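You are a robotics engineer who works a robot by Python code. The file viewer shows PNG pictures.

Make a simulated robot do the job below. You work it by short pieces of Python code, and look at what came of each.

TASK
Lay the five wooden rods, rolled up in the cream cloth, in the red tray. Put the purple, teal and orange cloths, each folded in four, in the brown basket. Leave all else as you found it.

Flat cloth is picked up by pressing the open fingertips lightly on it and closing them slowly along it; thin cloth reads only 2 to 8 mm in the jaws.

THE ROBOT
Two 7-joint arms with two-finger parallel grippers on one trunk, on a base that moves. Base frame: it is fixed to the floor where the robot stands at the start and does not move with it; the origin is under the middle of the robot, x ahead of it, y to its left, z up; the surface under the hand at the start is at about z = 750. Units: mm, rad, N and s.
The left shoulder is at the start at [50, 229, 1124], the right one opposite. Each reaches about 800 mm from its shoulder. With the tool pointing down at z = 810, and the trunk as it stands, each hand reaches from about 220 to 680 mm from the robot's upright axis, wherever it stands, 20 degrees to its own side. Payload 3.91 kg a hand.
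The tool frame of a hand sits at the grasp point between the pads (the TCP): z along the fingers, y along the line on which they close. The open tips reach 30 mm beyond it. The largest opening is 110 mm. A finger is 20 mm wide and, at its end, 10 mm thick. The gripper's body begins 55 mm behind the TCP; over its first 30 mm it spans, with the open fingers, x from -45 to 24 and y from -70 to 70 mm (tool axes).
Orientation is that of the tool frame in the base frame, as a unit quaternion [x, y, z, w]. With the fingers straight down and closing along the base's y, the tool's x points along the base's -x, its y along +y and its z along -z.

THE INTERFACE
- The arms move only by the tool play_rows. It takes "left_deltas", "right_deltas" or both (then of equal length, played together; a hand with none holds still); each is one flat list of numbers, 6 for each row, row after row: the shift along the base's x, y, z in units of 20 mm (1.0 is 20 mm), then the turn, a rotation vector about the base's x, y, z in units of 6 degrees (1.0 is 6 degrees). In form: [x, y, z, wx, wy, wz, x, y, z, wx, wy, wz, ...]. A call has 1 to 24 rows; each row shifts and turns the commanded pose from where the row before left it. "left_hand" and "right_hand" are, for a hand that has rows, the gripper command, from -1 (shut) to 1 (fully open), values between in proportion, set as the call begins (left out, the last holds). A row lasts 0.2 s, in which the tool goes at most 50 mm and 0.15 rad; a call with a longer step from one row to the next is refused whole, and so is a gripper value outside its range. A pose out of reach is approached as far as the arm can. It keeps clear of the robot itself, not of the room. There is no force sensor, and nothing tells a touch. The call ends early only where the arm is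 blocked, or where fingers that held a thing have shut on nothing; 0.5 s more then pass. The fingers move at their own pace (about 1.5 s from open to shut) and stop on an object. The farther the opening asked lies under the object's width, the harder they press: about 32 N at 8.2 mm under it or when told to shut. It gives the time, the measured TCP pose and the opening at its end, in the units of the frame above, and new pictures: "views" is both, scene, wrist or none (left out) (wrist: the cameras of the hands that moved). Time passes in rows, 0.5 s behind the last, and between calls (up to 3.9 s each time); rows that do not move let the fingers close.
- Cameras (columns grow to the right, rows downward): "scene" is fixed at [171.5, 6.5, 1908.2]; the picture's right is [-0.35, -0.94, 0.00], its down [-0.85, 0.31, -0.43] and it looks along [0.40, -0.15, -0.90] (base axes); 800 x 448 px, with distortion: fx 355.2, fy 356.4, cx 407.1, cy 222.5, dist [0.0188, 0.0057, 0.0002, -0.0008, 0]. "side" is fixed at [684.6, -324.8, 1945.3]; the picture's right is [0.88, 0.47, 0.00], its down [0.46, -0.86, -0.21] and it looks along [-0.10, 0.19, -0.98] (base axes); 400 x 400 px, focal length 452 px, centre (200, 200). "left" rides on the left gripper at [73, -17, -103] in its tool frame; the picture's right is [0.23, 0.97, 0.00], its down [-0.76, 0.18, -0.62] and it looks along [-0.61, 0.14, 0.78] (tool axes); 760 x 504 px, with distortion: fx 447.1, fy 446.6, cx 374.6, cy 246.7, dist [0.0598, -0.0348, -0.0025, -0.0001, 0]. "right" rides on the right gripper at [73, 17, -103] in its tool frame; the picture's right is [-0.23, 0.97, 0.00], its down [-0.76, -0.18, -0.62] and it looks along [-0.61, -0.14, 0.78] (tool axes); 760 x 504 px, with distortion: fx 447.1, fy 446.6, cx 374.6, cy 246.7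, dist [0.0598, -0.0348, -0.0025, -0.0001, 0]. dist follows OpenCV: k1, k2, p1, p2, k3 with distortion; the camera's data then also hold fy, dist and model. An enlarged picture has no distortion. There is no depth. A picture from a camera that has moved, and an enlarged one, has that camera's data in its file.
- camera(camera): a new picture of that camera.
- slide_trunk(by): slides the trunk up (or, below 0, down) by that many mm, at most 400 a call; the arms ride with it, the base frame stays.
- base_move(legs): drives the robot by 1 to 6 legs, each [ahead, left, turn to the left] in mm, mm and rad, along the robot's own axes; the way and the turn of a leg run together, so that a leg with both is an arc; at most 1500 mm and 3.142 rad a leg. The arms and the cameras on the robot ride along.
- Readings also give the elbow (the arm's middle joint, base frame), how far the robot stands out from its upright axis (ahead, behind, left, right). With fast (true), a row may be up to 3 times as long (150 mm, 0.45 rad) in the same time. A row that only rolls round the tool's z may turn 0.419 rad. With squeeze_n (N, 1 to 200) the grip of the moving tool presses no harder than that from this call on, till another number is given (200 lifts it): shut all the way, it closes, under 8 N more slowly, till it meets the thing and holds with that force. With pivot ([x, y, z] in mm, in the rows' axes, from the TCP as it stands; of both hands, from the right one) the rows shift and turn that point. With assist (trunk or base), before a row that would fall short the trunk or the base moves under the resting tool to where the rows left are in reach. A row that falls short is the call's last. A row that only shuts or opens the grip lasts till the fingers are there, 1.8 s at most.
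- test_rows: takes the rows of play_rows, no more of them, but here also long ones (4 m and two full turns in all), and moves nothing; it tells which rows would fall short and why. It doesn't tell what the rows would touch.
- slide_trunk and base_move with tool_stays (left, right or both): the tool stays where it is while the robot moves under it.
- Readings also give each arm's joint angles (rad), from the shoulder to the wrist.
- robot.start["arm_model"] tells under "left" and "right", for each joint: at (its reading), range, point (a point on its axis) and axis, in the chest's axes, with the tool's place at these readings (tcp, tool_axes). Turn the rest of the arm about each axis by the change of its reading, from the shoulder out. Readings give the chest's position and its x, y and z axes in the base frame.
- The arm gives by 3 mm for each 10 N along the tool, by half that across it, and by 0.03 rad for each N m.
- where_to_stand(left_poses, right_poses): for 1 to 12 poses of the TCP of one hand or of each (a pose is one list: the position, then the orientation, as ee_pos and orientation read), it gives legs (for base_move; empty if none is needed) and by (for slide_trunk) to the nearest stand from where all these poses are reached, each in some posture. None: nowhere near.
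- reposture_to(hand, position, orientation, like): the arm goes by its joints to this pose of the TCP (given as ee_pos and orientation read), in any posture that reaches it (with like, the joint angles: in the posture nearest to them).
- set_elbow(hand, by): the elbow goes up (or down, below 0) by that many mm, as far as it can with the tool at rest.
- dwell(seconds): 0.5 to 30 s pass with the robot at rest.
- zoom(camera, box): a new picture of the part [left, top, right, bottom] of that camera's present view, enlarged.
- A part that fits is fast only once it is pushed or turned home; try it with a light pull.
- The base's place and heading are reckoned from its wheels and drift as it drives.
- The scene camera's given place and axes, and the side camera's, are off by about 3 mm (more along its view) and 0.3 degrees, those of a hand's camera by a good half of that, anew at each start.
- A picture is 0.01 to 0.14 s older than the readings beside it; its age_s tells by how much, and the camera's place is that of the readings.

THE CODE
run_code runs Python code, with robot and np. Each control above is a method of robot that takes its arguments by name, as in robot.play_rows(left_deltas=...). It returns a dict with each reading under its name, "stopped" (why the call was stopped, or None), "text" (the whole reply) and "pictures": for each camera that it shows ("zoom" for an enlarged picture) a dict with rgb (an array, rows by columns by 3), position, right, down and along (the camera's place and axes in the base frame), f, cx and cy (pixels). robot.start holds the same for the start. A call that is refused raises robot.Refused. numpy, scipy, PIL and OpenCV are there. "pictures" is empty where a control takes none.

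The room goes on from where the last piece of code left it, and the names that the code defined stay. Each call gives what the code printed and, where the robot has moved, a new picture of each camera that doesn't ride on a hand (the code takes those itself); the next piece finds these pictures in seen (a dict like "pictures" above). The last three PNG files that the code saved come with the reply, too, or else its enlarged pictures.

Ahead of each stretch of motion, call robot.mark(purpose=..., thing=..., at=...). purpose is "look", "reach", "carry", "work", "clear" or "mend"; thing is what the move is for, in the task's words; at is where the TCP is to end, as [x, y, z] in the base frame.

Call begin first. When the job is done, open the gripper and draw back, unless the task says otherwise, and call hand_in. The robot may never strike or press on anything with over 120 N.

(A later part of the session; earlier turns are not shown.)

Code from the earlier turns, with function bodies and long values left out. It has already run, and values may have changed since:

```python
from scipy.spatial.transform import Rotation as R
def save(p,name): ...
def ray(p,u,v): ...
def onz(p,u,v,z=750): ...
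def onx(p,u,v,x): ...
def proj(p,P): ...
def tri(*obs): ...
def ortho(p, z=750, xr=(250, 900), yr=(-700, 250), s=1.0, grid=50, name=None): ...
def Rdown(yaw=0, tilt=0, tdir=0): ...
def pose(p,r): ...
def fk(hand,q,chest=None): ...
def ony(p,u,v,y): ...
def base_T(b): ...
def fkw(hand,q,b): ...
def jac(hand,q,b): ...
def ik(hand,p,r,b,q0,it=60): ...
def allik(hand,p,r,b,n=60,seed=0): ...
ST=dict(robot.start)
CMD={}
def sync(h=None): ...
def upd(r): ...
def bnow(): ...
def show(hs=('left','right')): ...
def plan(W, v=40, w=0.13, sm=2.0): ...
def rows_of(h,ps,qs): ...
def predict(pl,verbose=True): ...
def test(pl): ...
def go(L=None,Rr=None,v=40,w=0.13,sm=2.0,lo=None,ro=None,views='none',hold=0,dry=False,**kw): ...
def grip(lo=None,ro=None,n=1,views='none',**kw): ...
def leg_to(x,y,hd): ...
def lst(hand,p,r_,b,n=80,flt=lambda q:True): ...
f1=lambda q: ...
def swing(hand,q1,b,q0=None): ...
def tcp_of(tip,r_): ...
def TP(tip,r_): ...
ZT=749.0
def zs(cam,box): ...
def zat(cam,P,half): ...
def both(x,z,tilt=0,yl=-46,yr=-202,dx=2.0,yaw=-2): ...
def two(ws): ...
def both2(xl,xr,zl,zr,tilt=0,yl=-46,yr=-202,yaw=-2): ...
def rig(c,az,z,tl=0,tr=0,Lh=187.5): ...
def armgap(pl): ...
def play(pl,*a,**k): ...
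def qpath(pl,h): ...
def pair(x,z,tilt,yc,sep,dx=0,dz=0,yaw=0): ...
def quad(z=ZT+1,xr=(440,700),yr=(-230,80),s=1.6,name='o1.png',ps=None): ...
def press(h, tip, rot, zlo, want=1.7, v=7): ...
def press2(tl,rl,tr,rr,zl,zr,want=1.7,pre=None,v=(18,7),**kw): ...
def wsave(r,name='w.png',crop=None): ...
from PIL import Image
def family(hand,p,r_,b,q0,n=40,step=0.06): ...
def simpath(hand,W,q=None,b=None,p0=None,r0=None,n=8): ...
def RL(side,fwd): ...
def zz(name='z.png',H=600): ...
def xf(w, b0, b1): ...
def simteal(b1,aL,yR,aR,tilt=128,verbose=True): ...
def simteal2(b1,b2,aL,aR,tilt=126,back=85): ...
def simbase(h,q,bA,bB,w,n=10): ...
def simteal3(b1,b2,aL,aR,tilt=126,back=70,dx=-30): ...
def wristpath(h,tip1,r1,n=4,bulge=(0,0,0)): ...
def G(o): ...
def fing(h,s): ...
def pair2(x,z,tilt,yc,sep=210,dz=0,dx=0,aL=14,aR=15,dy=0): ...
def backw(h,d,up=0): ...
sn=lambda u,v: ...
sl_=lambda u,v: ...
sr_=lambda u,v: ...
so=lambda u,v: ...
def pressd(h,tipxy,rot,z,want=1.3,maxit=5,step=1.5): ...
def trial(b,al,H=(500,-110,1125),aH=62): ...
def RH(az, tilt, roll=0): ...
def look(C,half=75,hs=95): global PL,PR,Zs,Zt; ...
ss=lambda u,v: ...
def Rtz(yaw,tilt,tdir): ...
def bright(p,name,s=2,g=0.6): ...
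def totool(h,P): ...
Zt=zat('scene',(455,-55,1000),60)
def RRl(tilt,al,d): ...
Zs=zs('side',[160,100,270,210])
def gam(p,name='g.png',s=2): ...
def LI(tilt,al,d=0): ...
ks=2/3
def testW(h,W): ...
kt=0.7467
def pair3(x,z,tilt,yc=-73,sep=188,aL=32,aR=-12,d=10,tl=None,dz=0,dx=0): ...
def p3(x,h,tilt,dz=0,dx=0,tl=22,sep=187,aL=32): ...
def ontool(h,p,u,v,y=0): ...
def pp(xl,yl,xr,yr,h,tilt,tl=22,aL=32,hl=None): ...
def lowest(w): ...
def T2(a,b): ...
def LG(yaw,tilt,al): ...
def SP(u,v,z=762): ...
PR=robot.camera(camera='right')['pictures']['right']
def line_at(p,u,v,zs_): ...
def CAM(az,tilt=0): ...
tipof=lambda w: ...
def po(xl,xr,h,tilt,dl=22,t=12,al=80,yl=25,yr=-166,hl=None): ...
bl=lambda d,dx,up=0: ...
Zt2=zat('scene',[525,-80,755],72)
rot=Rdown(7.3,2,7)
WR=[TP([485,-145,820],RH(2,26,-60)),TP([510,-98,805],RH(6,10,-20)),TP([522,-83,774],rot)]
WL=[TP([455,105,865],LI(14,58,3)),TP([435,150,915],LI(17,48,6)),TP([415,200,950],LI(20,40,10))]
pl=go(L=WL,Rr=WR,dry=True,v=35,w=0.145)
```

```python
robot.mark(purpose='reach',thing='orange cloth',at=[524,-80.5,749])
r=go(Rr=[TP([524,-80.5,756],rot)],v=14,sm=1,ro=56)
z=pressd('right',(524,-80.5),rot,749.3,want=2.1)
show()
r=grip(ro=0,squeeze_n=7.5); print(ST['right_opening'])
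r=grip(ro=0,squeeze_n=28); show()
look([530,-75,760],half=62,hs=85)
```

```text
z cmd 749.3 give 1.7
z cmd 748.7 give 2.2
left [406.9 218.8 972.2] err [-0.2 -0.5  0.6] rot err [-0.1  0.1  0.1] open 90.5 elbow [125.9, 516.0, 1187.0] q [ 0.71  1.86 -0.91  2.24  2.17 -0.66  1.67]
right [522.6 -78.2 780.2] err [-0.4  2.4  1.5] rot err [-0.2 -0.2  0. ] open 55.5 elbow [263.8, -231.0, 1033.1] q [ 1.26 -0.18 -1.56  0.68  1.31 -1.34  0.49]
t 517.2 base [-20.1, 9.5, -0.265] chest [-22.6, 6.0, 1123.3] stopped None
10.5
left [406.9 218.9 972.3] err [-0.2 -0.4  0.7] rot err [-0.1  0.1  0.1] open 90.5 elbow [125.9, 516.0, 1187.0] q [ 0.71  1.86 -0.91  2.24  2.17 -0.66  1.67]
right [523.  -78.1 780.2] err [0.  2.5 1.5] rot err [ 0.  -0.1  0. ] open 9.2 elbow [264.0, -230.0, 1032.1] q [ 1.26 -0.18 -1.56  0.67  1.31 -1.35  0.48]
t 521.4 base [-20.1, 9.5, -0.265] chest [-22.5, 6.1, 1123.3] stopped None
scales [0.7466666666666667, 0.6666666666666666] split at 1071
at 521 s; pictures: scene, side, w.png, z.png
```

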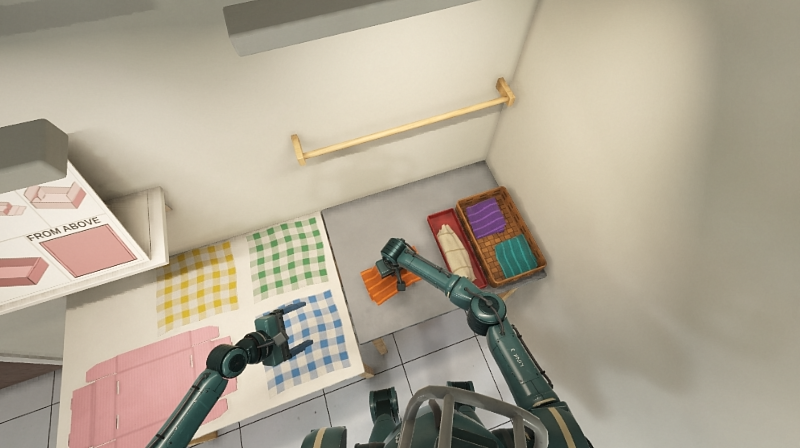

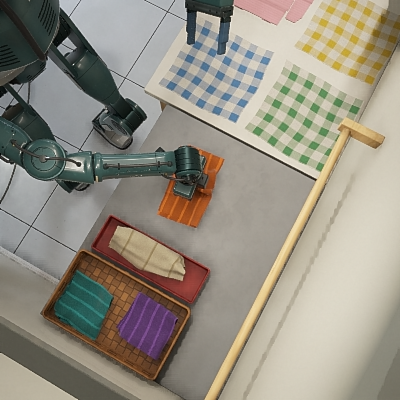

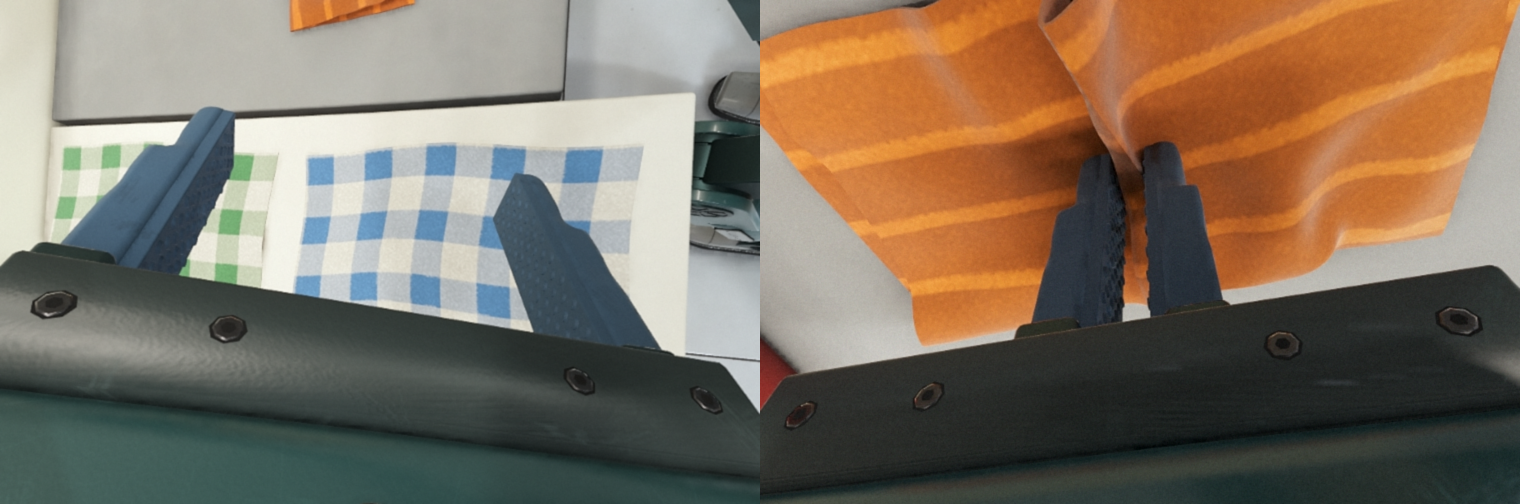

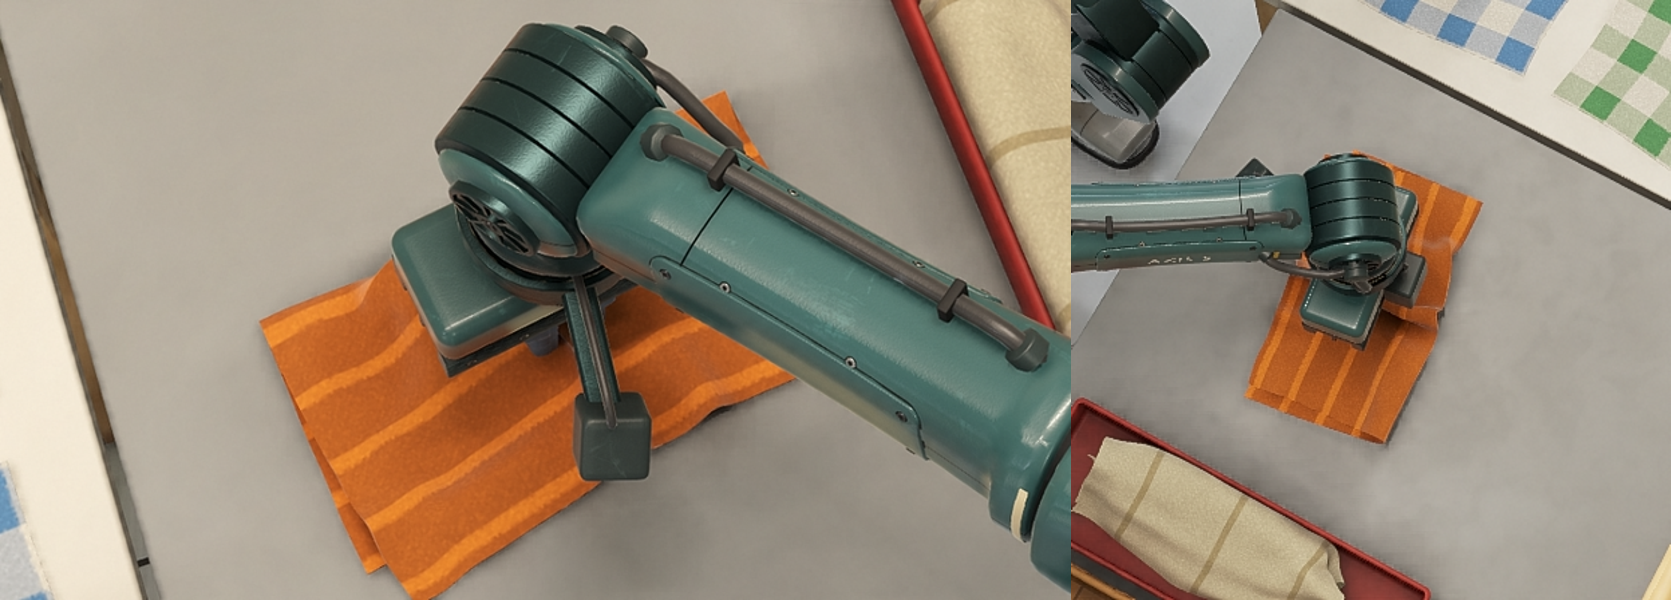

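```python
Za=zs('right',[240,0,520,330]); gam(Za,'a.png',1.7)
for n,uv in [('foldL',(260,321)),('C1',(367,574)),('C2',(415,603)),('foldR',(725,91))]: print(n,onz(Zt,uv[0]*kt,uv[1]*kt,753).round(1))
ortho(PR,753,(450,630),(-210,50),3,20,'o.png')
```

```text
foldL [564.1  31.  753. ]
C1 [455.1  22.1 753. ]
C2 [438.4   8.5 753. ]
foldR [ 591.6 -174.2  753. ]
at 521 s; pictures: a.png, o.png
```

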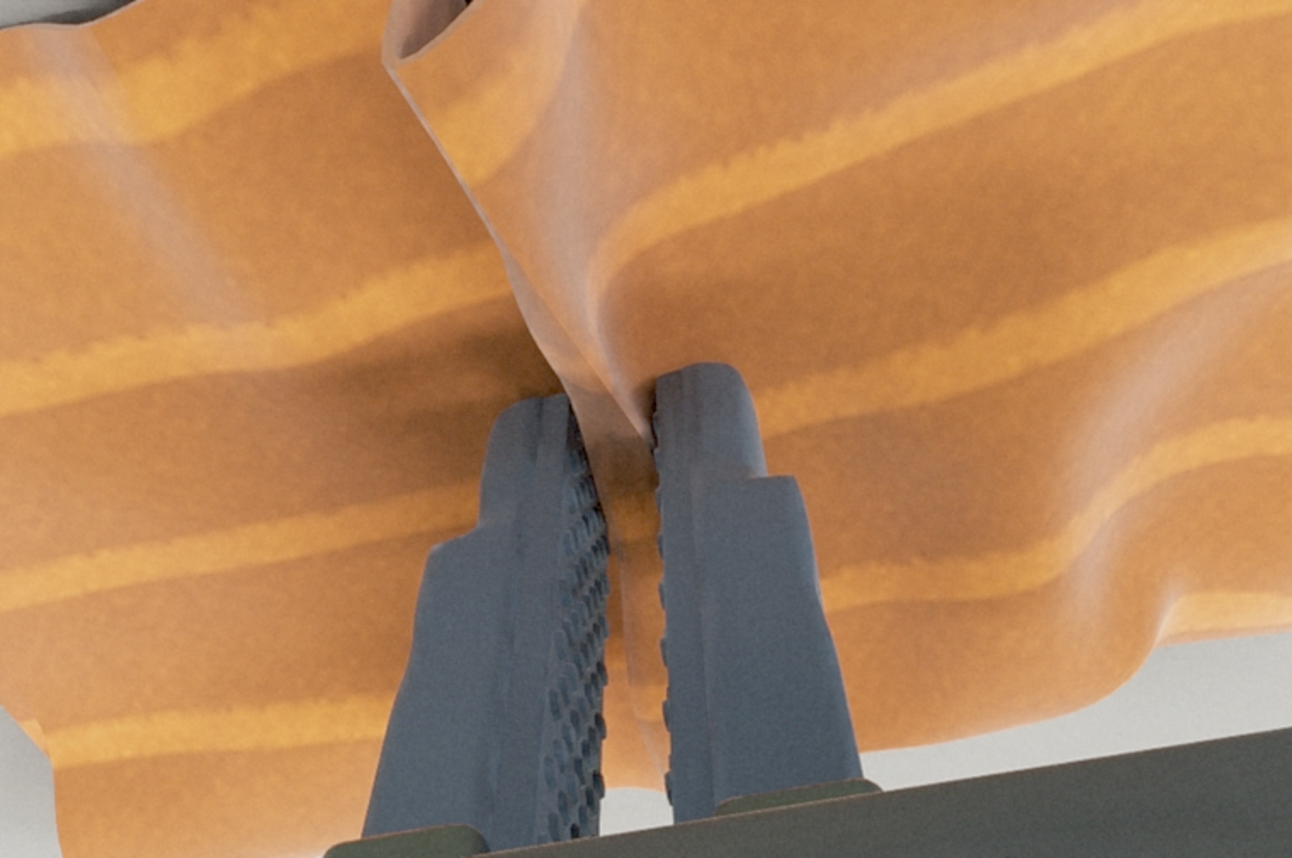

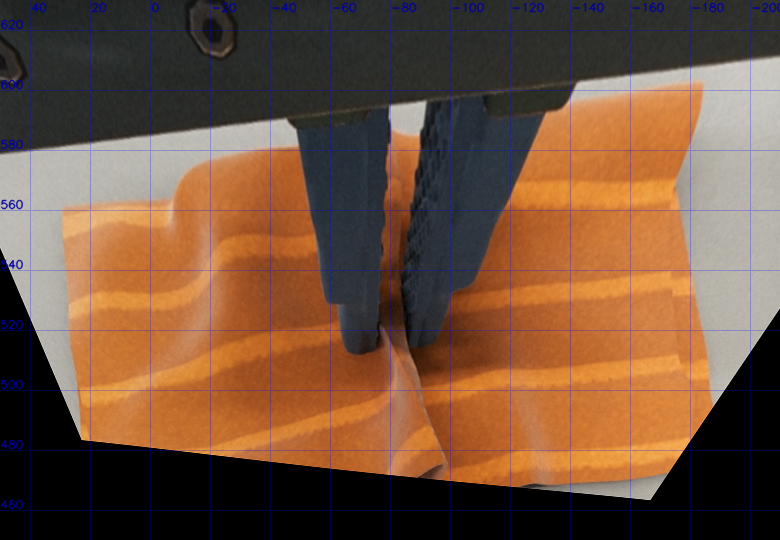

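```python
robot.mark(purpose='mend',thing='orange cloth',at=[523,-75,749])
r=grip(ro=56,squeeze_n=28)
r=go(Rr=[TP([524,-80.5,756],rot),TP([523.4,-75.2,756],rot)],v=6,sm=0.5); show()
look([530,-75,760],half=62,hs=85)
ortho(PR,753,(450,630),(-210,50),3,20,'o.png')
```

```text
!! large offset right [-0.1  3.2  1.6]
left [407.1 218.8 972.3] err [-0.  -0.5  0.7] rot err [-0.1  0.1  0.1] open 90.5 elbow [124.8, 516.0, 1187.1] q [ 0.71  1.86 -0.9   2.24  2.17 -0.66  1.67]
right [521.9 -72.8 785.3] err [-0.5  2.5 -0.7] rot err [ 0.  -0.1 -0.1] open 55.9 elbow [265.0, -229.9, 1034.1] q [ 1.27 -0.18 -1.55  0.68  1.31 -1.36  0.5 ]
t 523.4 base [-20.1, 9.5, -0.265] chest [-22.3, 6.0, 1123.2] stopped None
scales [0.7466666666666667, 0.6666666666666666] split at 1071
at 523 s; pictures: scene, side, w.png, z.png, o.png
```

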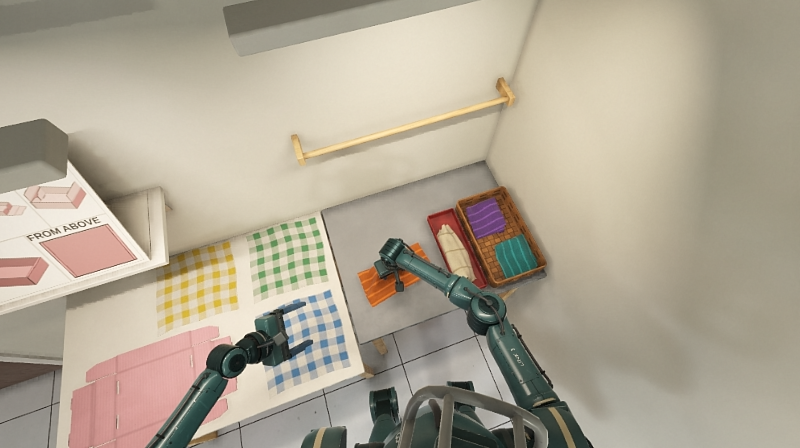

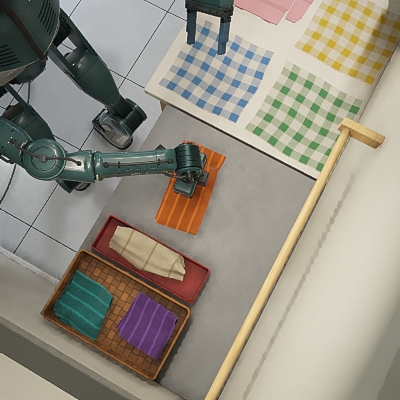

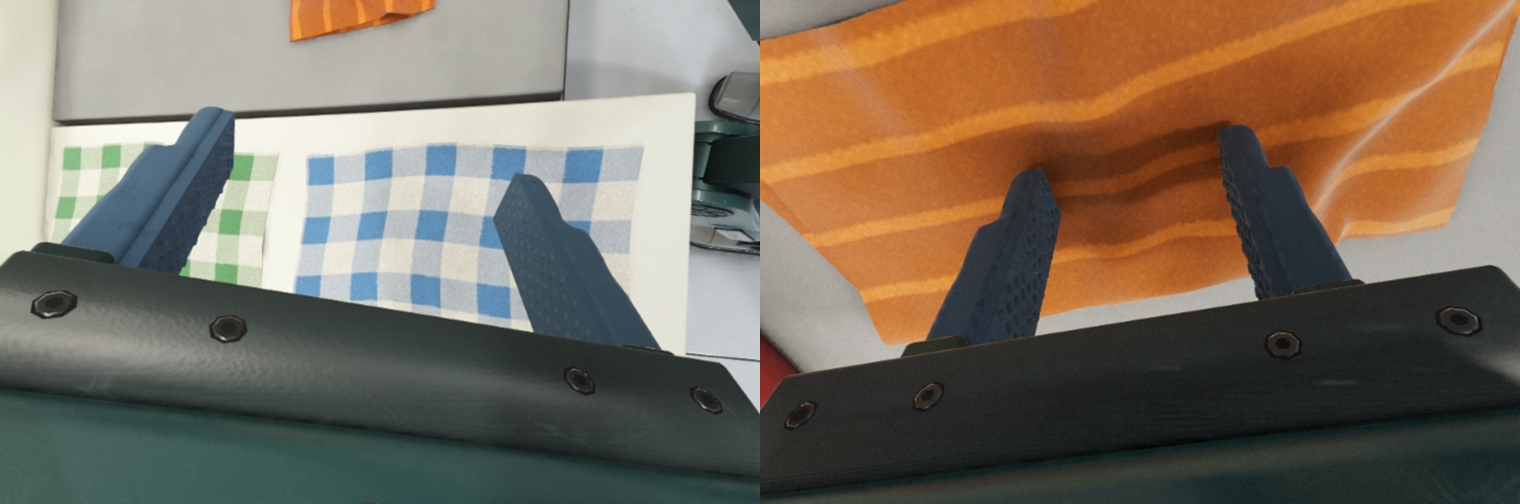

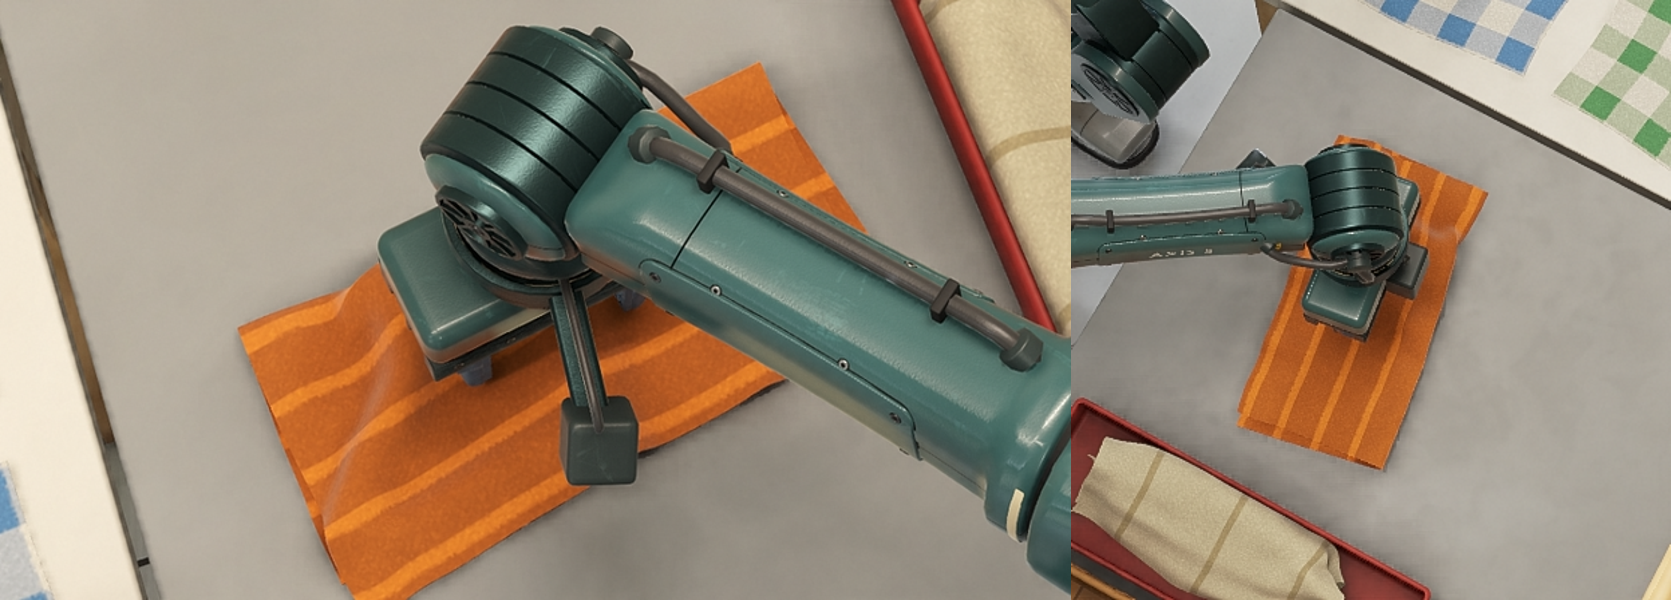

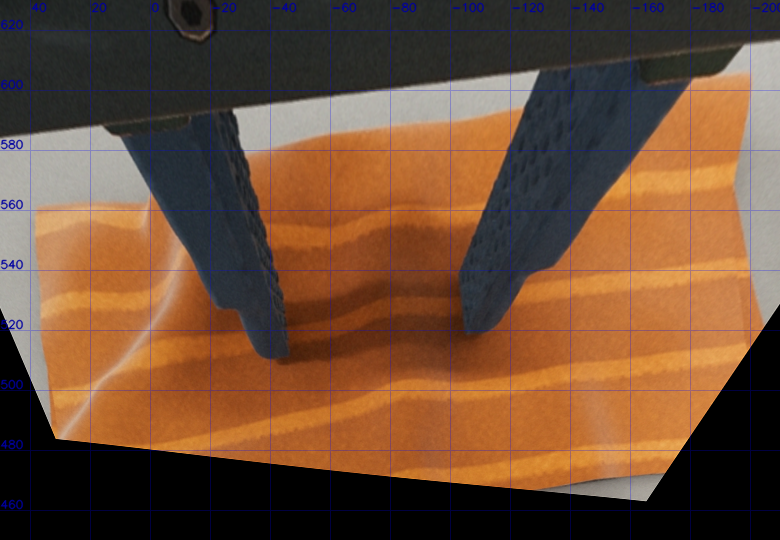

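```python
robot.mark(purpose='reach',thing='orange cloth',at=[525,-87,749])
r=go(Rr=[TP([524.5,-87,757],rot)],v=12,sm=0.5,ro=60)
z=pressd('right',(524.5,-87),rot,749.0,want=2.1)
show()
r=grip(ro=0,squeeze_n=7.5); print(ST['right_opening'])
if ST['right_opening']<6: r=grip(ro=0,squeeze_n=28)
show()
look([530,-75,760],half=62,hs=85)
```

```text
z cmd 749.0 give 2.0
left [406.9 218.8 972.3] err [-0.2 -0.5  0.7] rot err [-0.1  0.1  0.1] open 90.5 elbow [125.9, 515.9, 1186.9] q [ 0.71  1.86 -0.91  2.24  2.17 -0.66  1.67]
right [523.5 -84.6 780.3] err [0.  2.5 1.3] rot err [-0.1 -0.1 -0.1] open 60.0 elbow [264.0, -235.9, 1031.1] q [ 1.26 -0.16 -1.55  0.68  1.3  -1.35  0.48]
t 525.0 base [-20.1, 9.5, -0.265] chest [-22.5, 6.0, 1123.3] stopped None
3.4
left [406.9 218.8 972.3] err [-0.2 -0.5  0.7] rot err [-0.1  0.1  0.1] open 90.5 elbow [125.9, 515.9, 1186.9] q [ 0.71  1.86 -0.91  2.24  2.17 -0.66  1.67]
right [523.6 -84.3 780.3] err [0.1 2.8 1.3] rot err [ 0.2 -0.2  0. ] open 3.0 elbow [264.1, -235.9, 1031.0] q [ 1.26 -0.16 -1.54  0.68  1.3  -1.35  0.48]
t 530.3 base [-20.1, 9.5, -0.265] chest [-22.6, 6.0, 1123.3] stopped None
scales [0.7466666666666667, 0.6666666666666666] split at 1071
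at 530 s; pictures: scene, side, w.png, z.png
```

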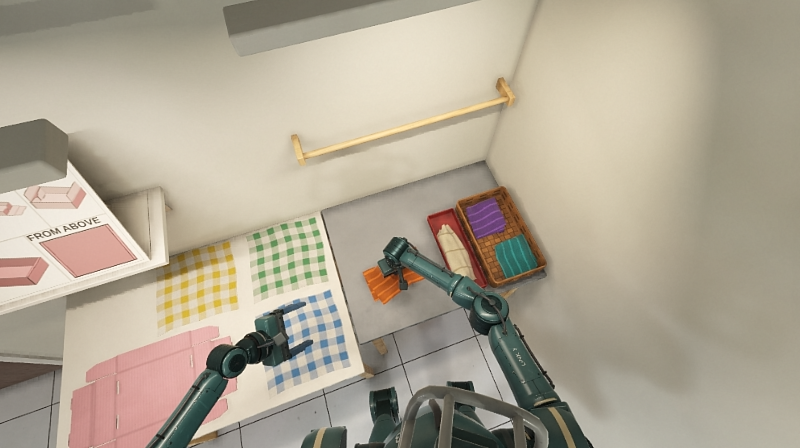

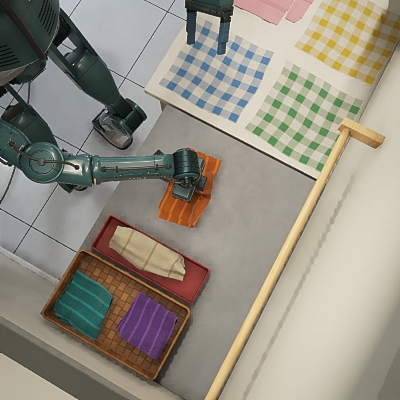

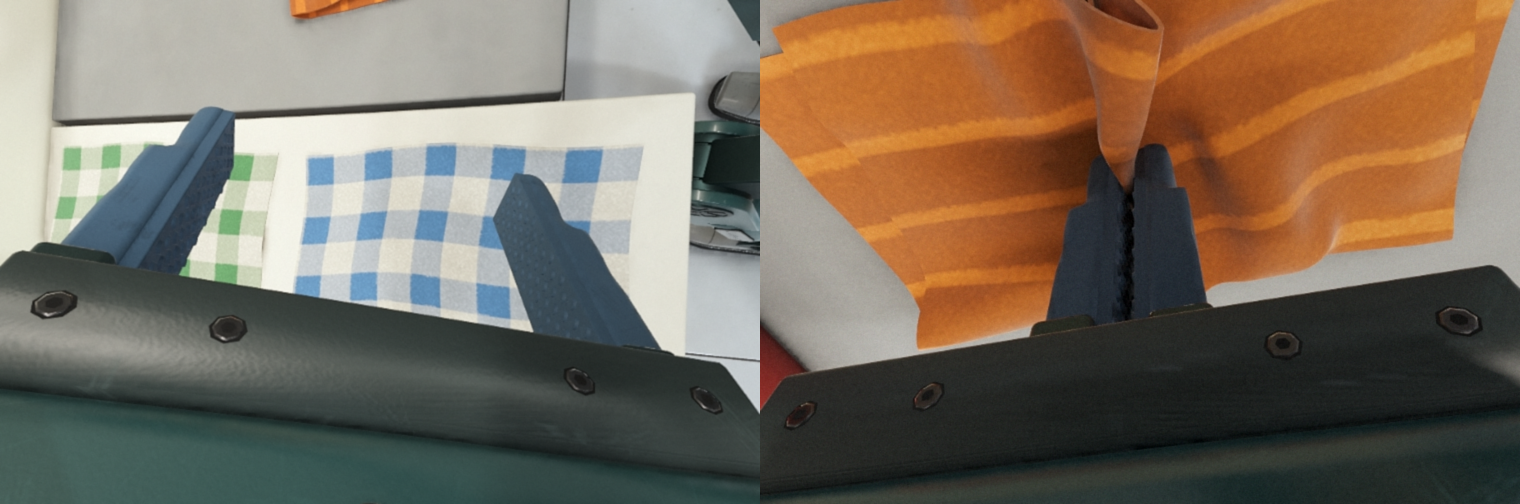

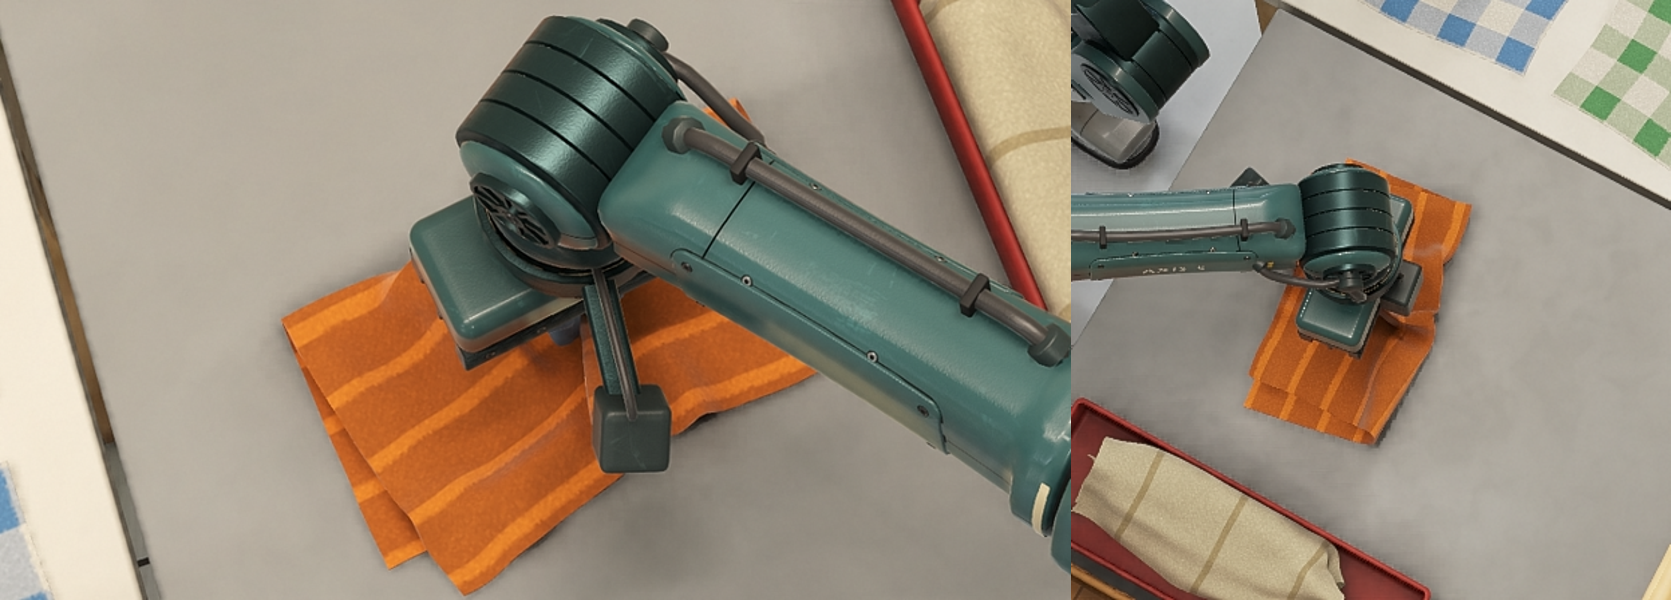

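```python
for n,uv in [('foldL',(281,319)),('C1',(388,569)),('C2',(466,596)),('foldR',(738,100))]: print(n,onz(Zt,uv[0]*kt,uv[1]*kt,753).round(1))
robot.mark(purpose='carry',thing='orange cloth',at=[505,-135,912])
r=go(Rr=[TP([523,-87,800],Rdown(7,3,7)),TP([520,-92,868],Rdown(5,4,4)),TP([502,-135,912],R.from_euler('z',2,degrees=True)*RL(6,5))],v=[16,24,26],sm=1.5); show()
```

```text
foldL [562.   23.1 753. ]
C1 [454.1  14.1 753. ]
C2 [434.3 -10.4 753. ]
foldR [ 586.1 -177.8  753. ]
left [407.2 218.8 972.2] err [ 0.1 -0.5  0.6] rot err [-0.2  0.1  0.1] open 90.5 elbow [125.0, 515.9, 1187.1] q [ 0.71  1.86 -0.9   2.24  2.17 -0.66  1.67]
right [ 498.4 -129.5  941.1] err [-0.9  2.5 -0.6] rot err [ 0.1 -0.3  0.1] open 3.0 elbow [264.0, -319.2, 1113.1] q [ 1.53  0.1  -1.49  1.2   1.37 -1.64  0.79]
t 532.8 base [-20.1, 9.5, -0.265] chest [-22.3, 6.0, 1123.1] stopped None
at 533 s; pictures: scene, side
```

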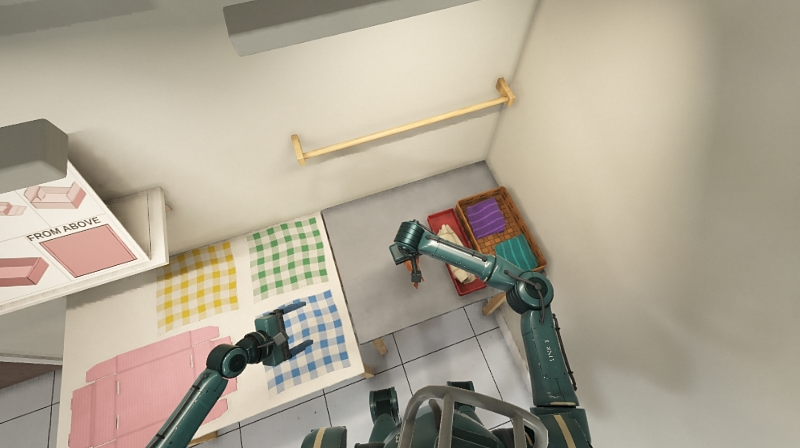

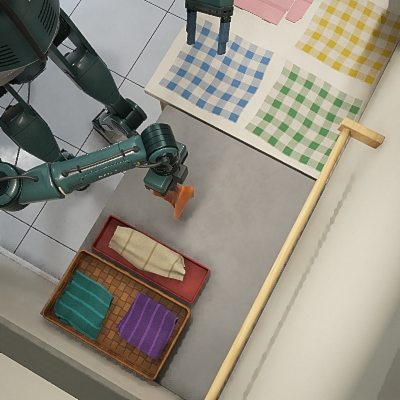

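```python
look([502,-135,830],half=44,hs=62)
```

```text
scales [0.7466666666666667, 0.6666666666666666] split at 1071
at 535 s; pictures: w.png, z.png
```

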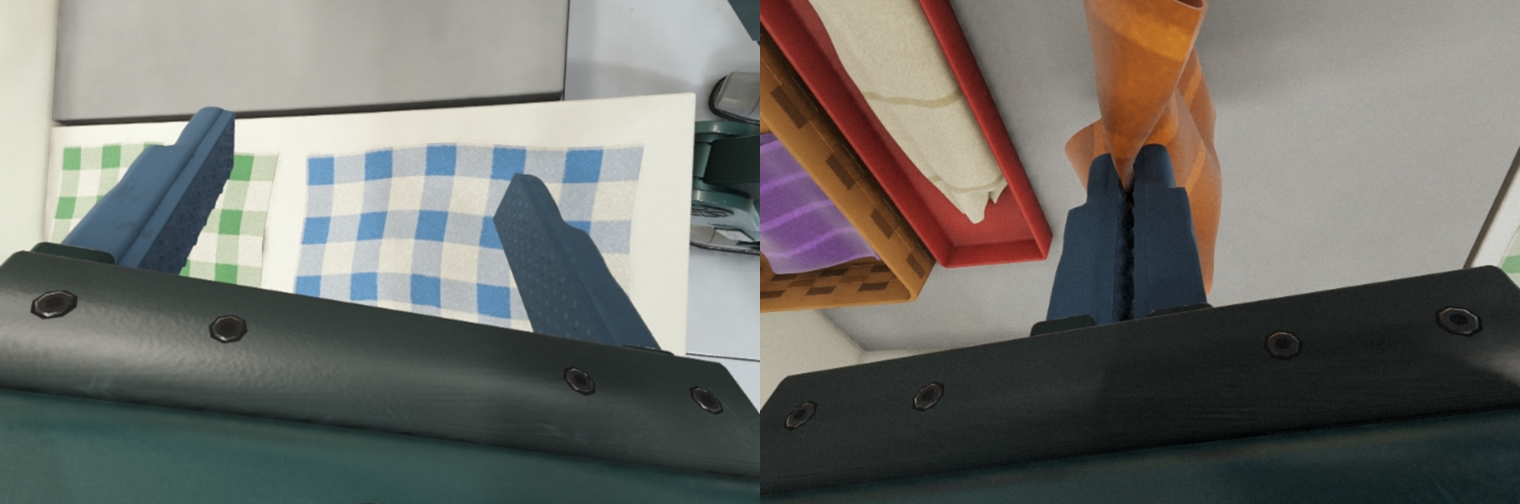

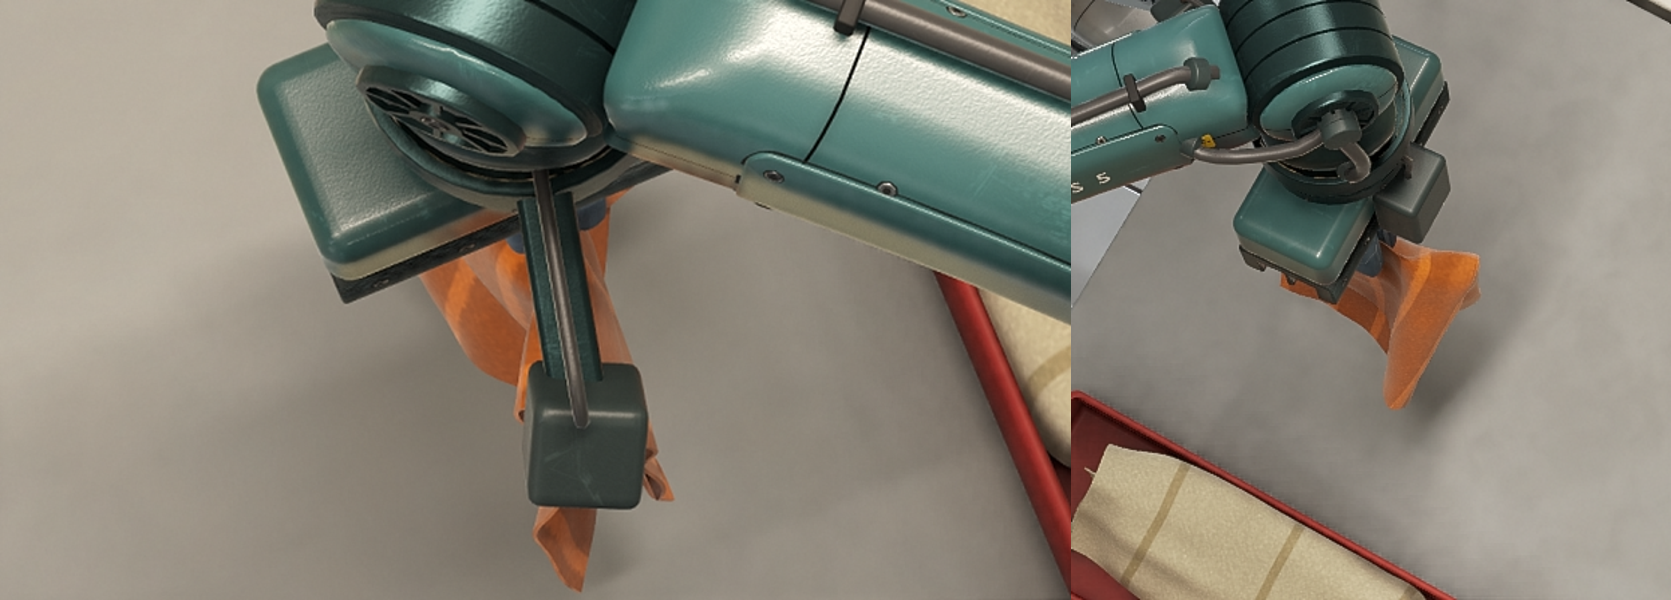

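```python
XB=458
W=[TP([478,-215,930],RL(11,5)),TP([XB,-360,938],RL(20,2)),TP([XB,-462,924],RL(25,0))]
pl=go(Rr=W,v=[34,38,30],dry=True,sm=2.5)
robot.mark(purpose='carry',thing='orange cloth',at=[XB,-462,924])
r=play(pl); show()
```

```text
pred right rows 13 q [ 1.61  0.65 -1.64  1.29  1.21 -1.7   0.36] elbow [ 172. -461. 1133.] min y -461.0 max err 0.0
test: every row is in reach
left [407.1 218.8 972.2] err [-0.  -0.5  0.6] rot err [-0.1  0.1  0.1] open 90.5 elbow [125.1, 515.9, 1186.1] q [ 0.72  1.86 -0.9   2.24  2.18 -0.67  1.67]
right [ 458.2 -447.3  950.6] err [ 0.2  2.  -0.6] rot err [ 0.  -0.3  0.2] open 3.0 elbow [171.9, -461.9, 1131.1] q [ 1.61  0.66 -1.64  1.31  1.21 -1.7   0.37]
t 538.4 base [-20.1, 9.5, -0.265] chest [-22.2, 6.2, 1121.9] stopped None
at 538 s; pictures: scene, side
```

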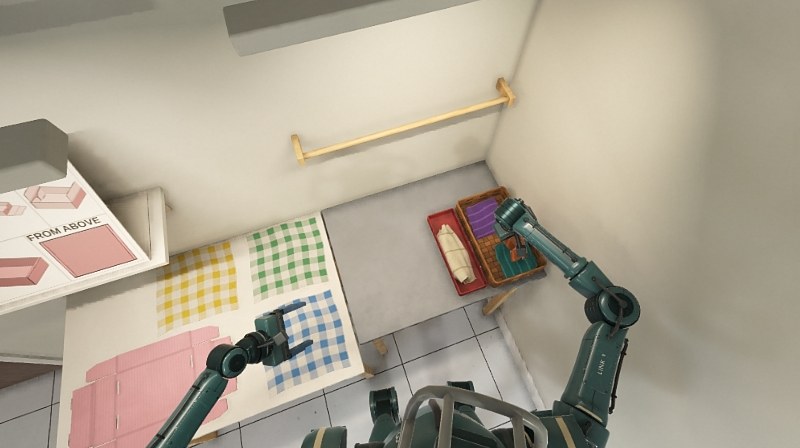

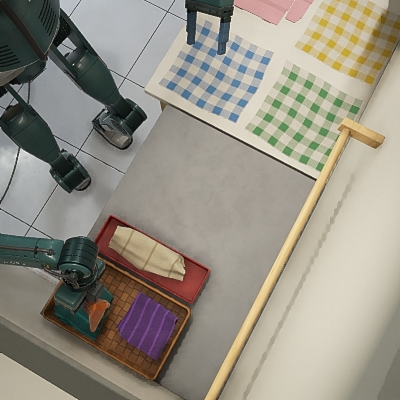

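```python
look([460,-460,800],half=40,hs=60)
```

```text
scales [0.7466666666666667, 0.6666666666666666] split at 1071
at 539 s; pictures: w.png, z.png
```

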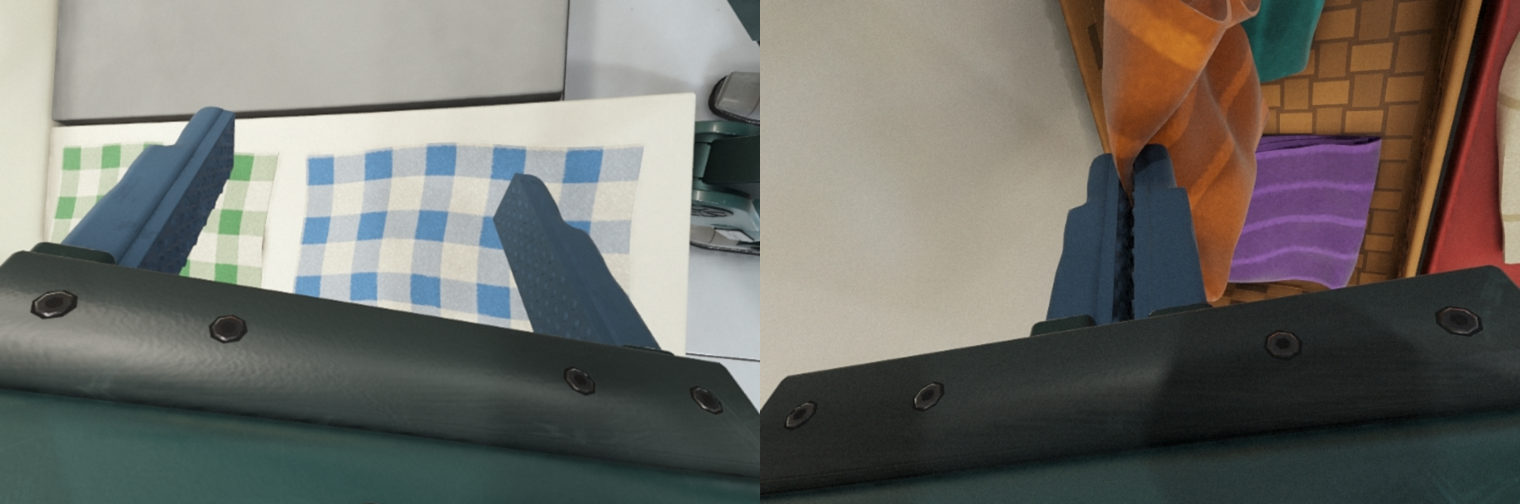

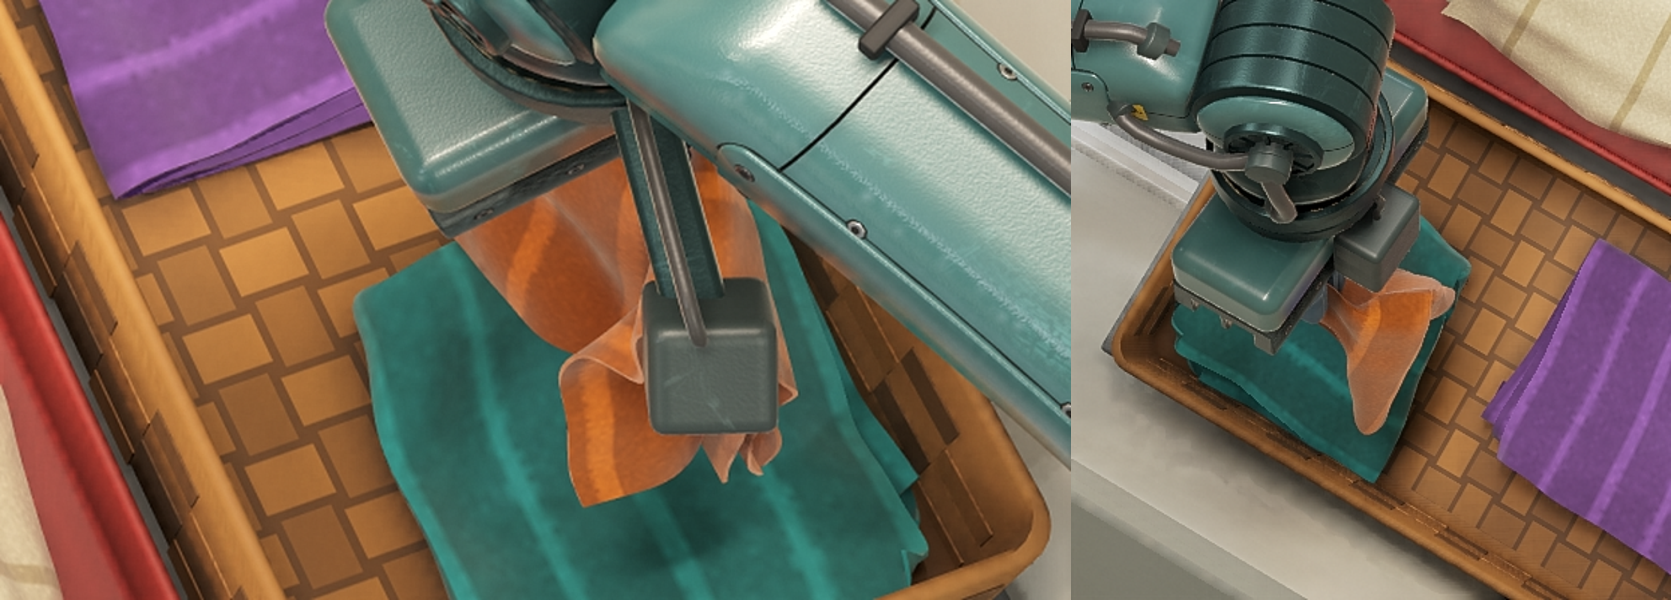

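```python
W=[TP([XB,-480,900],RL(27,0)),TP([XB,-526,884],RL(33,0)),TP([XB,-525,866],RL(34,0)),TP([XB,-492,857],RL(33,0)),TP([XB,-466,842],RL(32,0))]
pl=go(Rr=W,v=[22,22,12,20,18],dry=True,sm=1)
robot.mark(purpose='carry',thing='orange cloth',at=[XB,-466,842])
r=play(pl); show()
look([450,-480,780],half=34,hs=45)
```

```text
pred right rows 10 q [ 1.48  0.6  -1.73  1.27  1.06 -1.59  0.47] elbow [ 183. -450. 1095.] min y -466.0 max err 0.0
test: every row is in reach
left [407.1 218.8 972.2] err [-0.  -0.5  0.6] rot err [-0.1  0.2 -0. ] open 90.5 elbow [125.8, 515.9, 1187.0] q [ 0.71  1.86 -0.91  2.24  2.17 -0.66  1.67]
right [ 457.4 -447.6  866.5] err [-0.6  2.5 -0.9] rot err [-0.  -0.3  0.3] open 3.0 elbow [181.9, -451.0, 1094.1] q [ 1.47  0.61 -1.72  1.29  1.04 -1.59  0.48]
t 541.1 base [-20.1, 9.5, -0.265] chest [-22.4, 5.9, 1123.9] stopped None
scales [0.7466666666666667, 0.6666666666666666] split at 1071
at 541 s; pictures: scene, side, w.png, z.png
```

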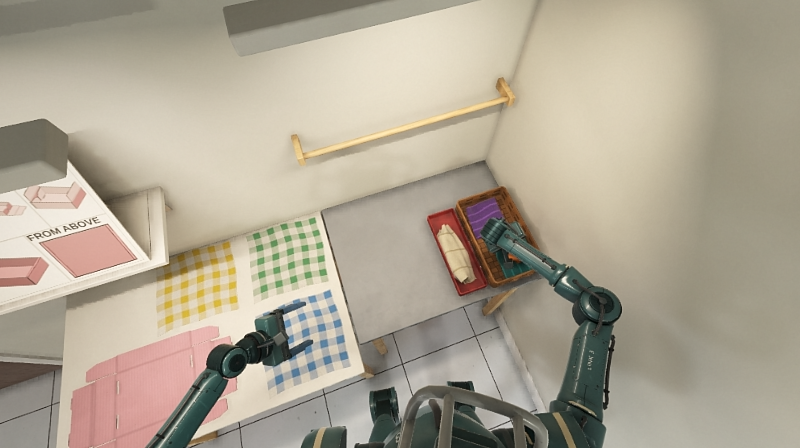

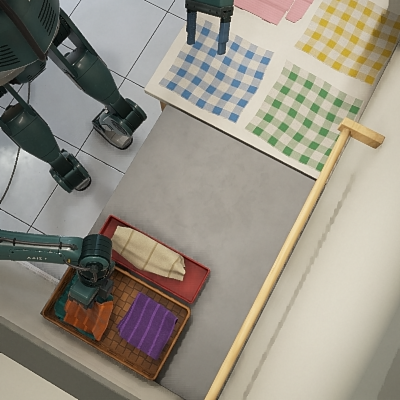

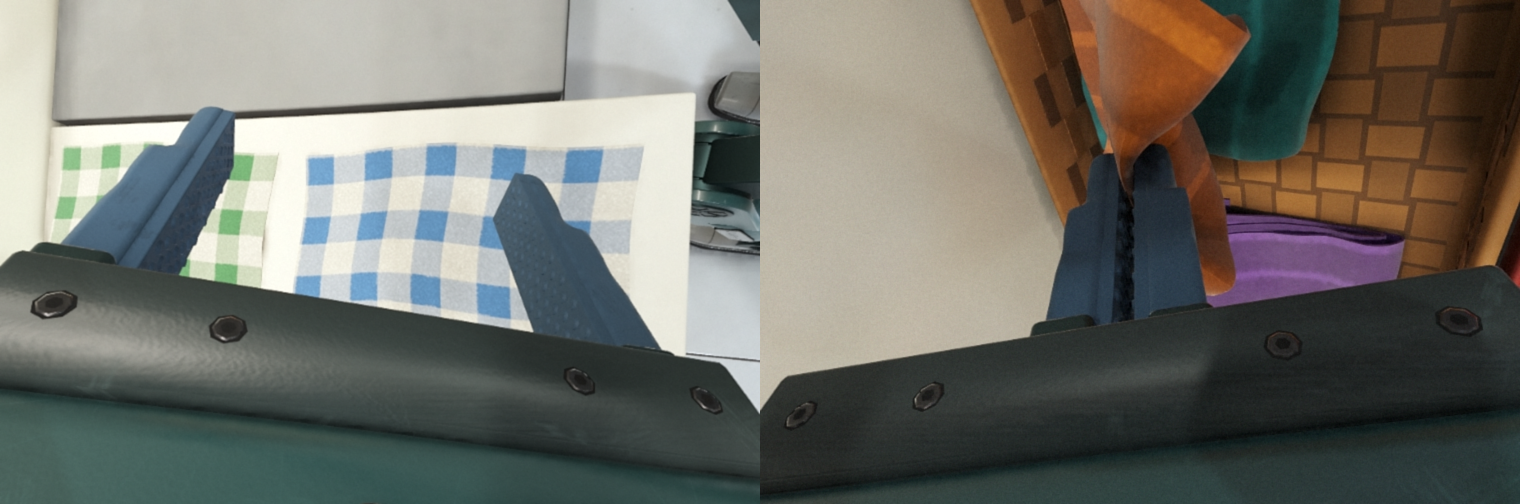

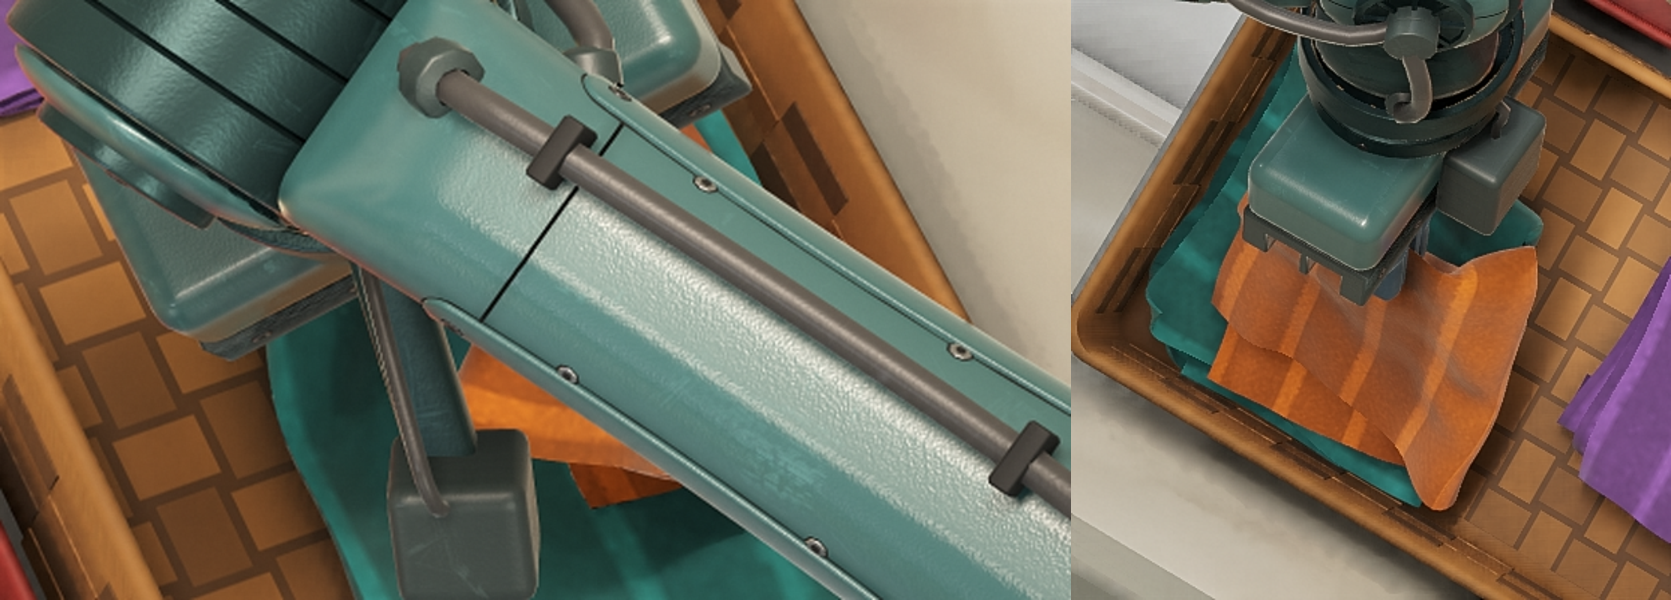

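```python
print('C2?',onz(Zt,595*kt,508*kt,766).round(),onz(Zt,568*kt,465*kt,766).round(),onz(Zt,680*kt,488*kt,766).round())
for n,uv in [('C4',(1208,378)),('C3',(1212,300)),('far',(1440,510)),('ridge far',(1535,248))]: print(n,(onz(Zs,(uv[0]-1071)*ks,uv[1]*ks,770)-[0,8,0]).round())
Z4=zat('scene',[415,-470,775],16); gam(Z4,'a.png',1.6)
Z5=zat('side',[445,-490,775],30); gam(Z5,'b.png',2.4)
Z6=zs('right',[280,0,520,200]); gam(Z6,'c.png',1.4)
```

```text
C2? [ 408. -474.  766.] [ 418. -473.  766.] [ 406. -494.  766.]
C4 [ 408. -543.  770.]
C3 [ 394. -518.  770.]
far [ 509. -542.  770.]
ridge far [ 492. -443.  770.]
at 541 s; pictures: a.png, b.png, c.png
```

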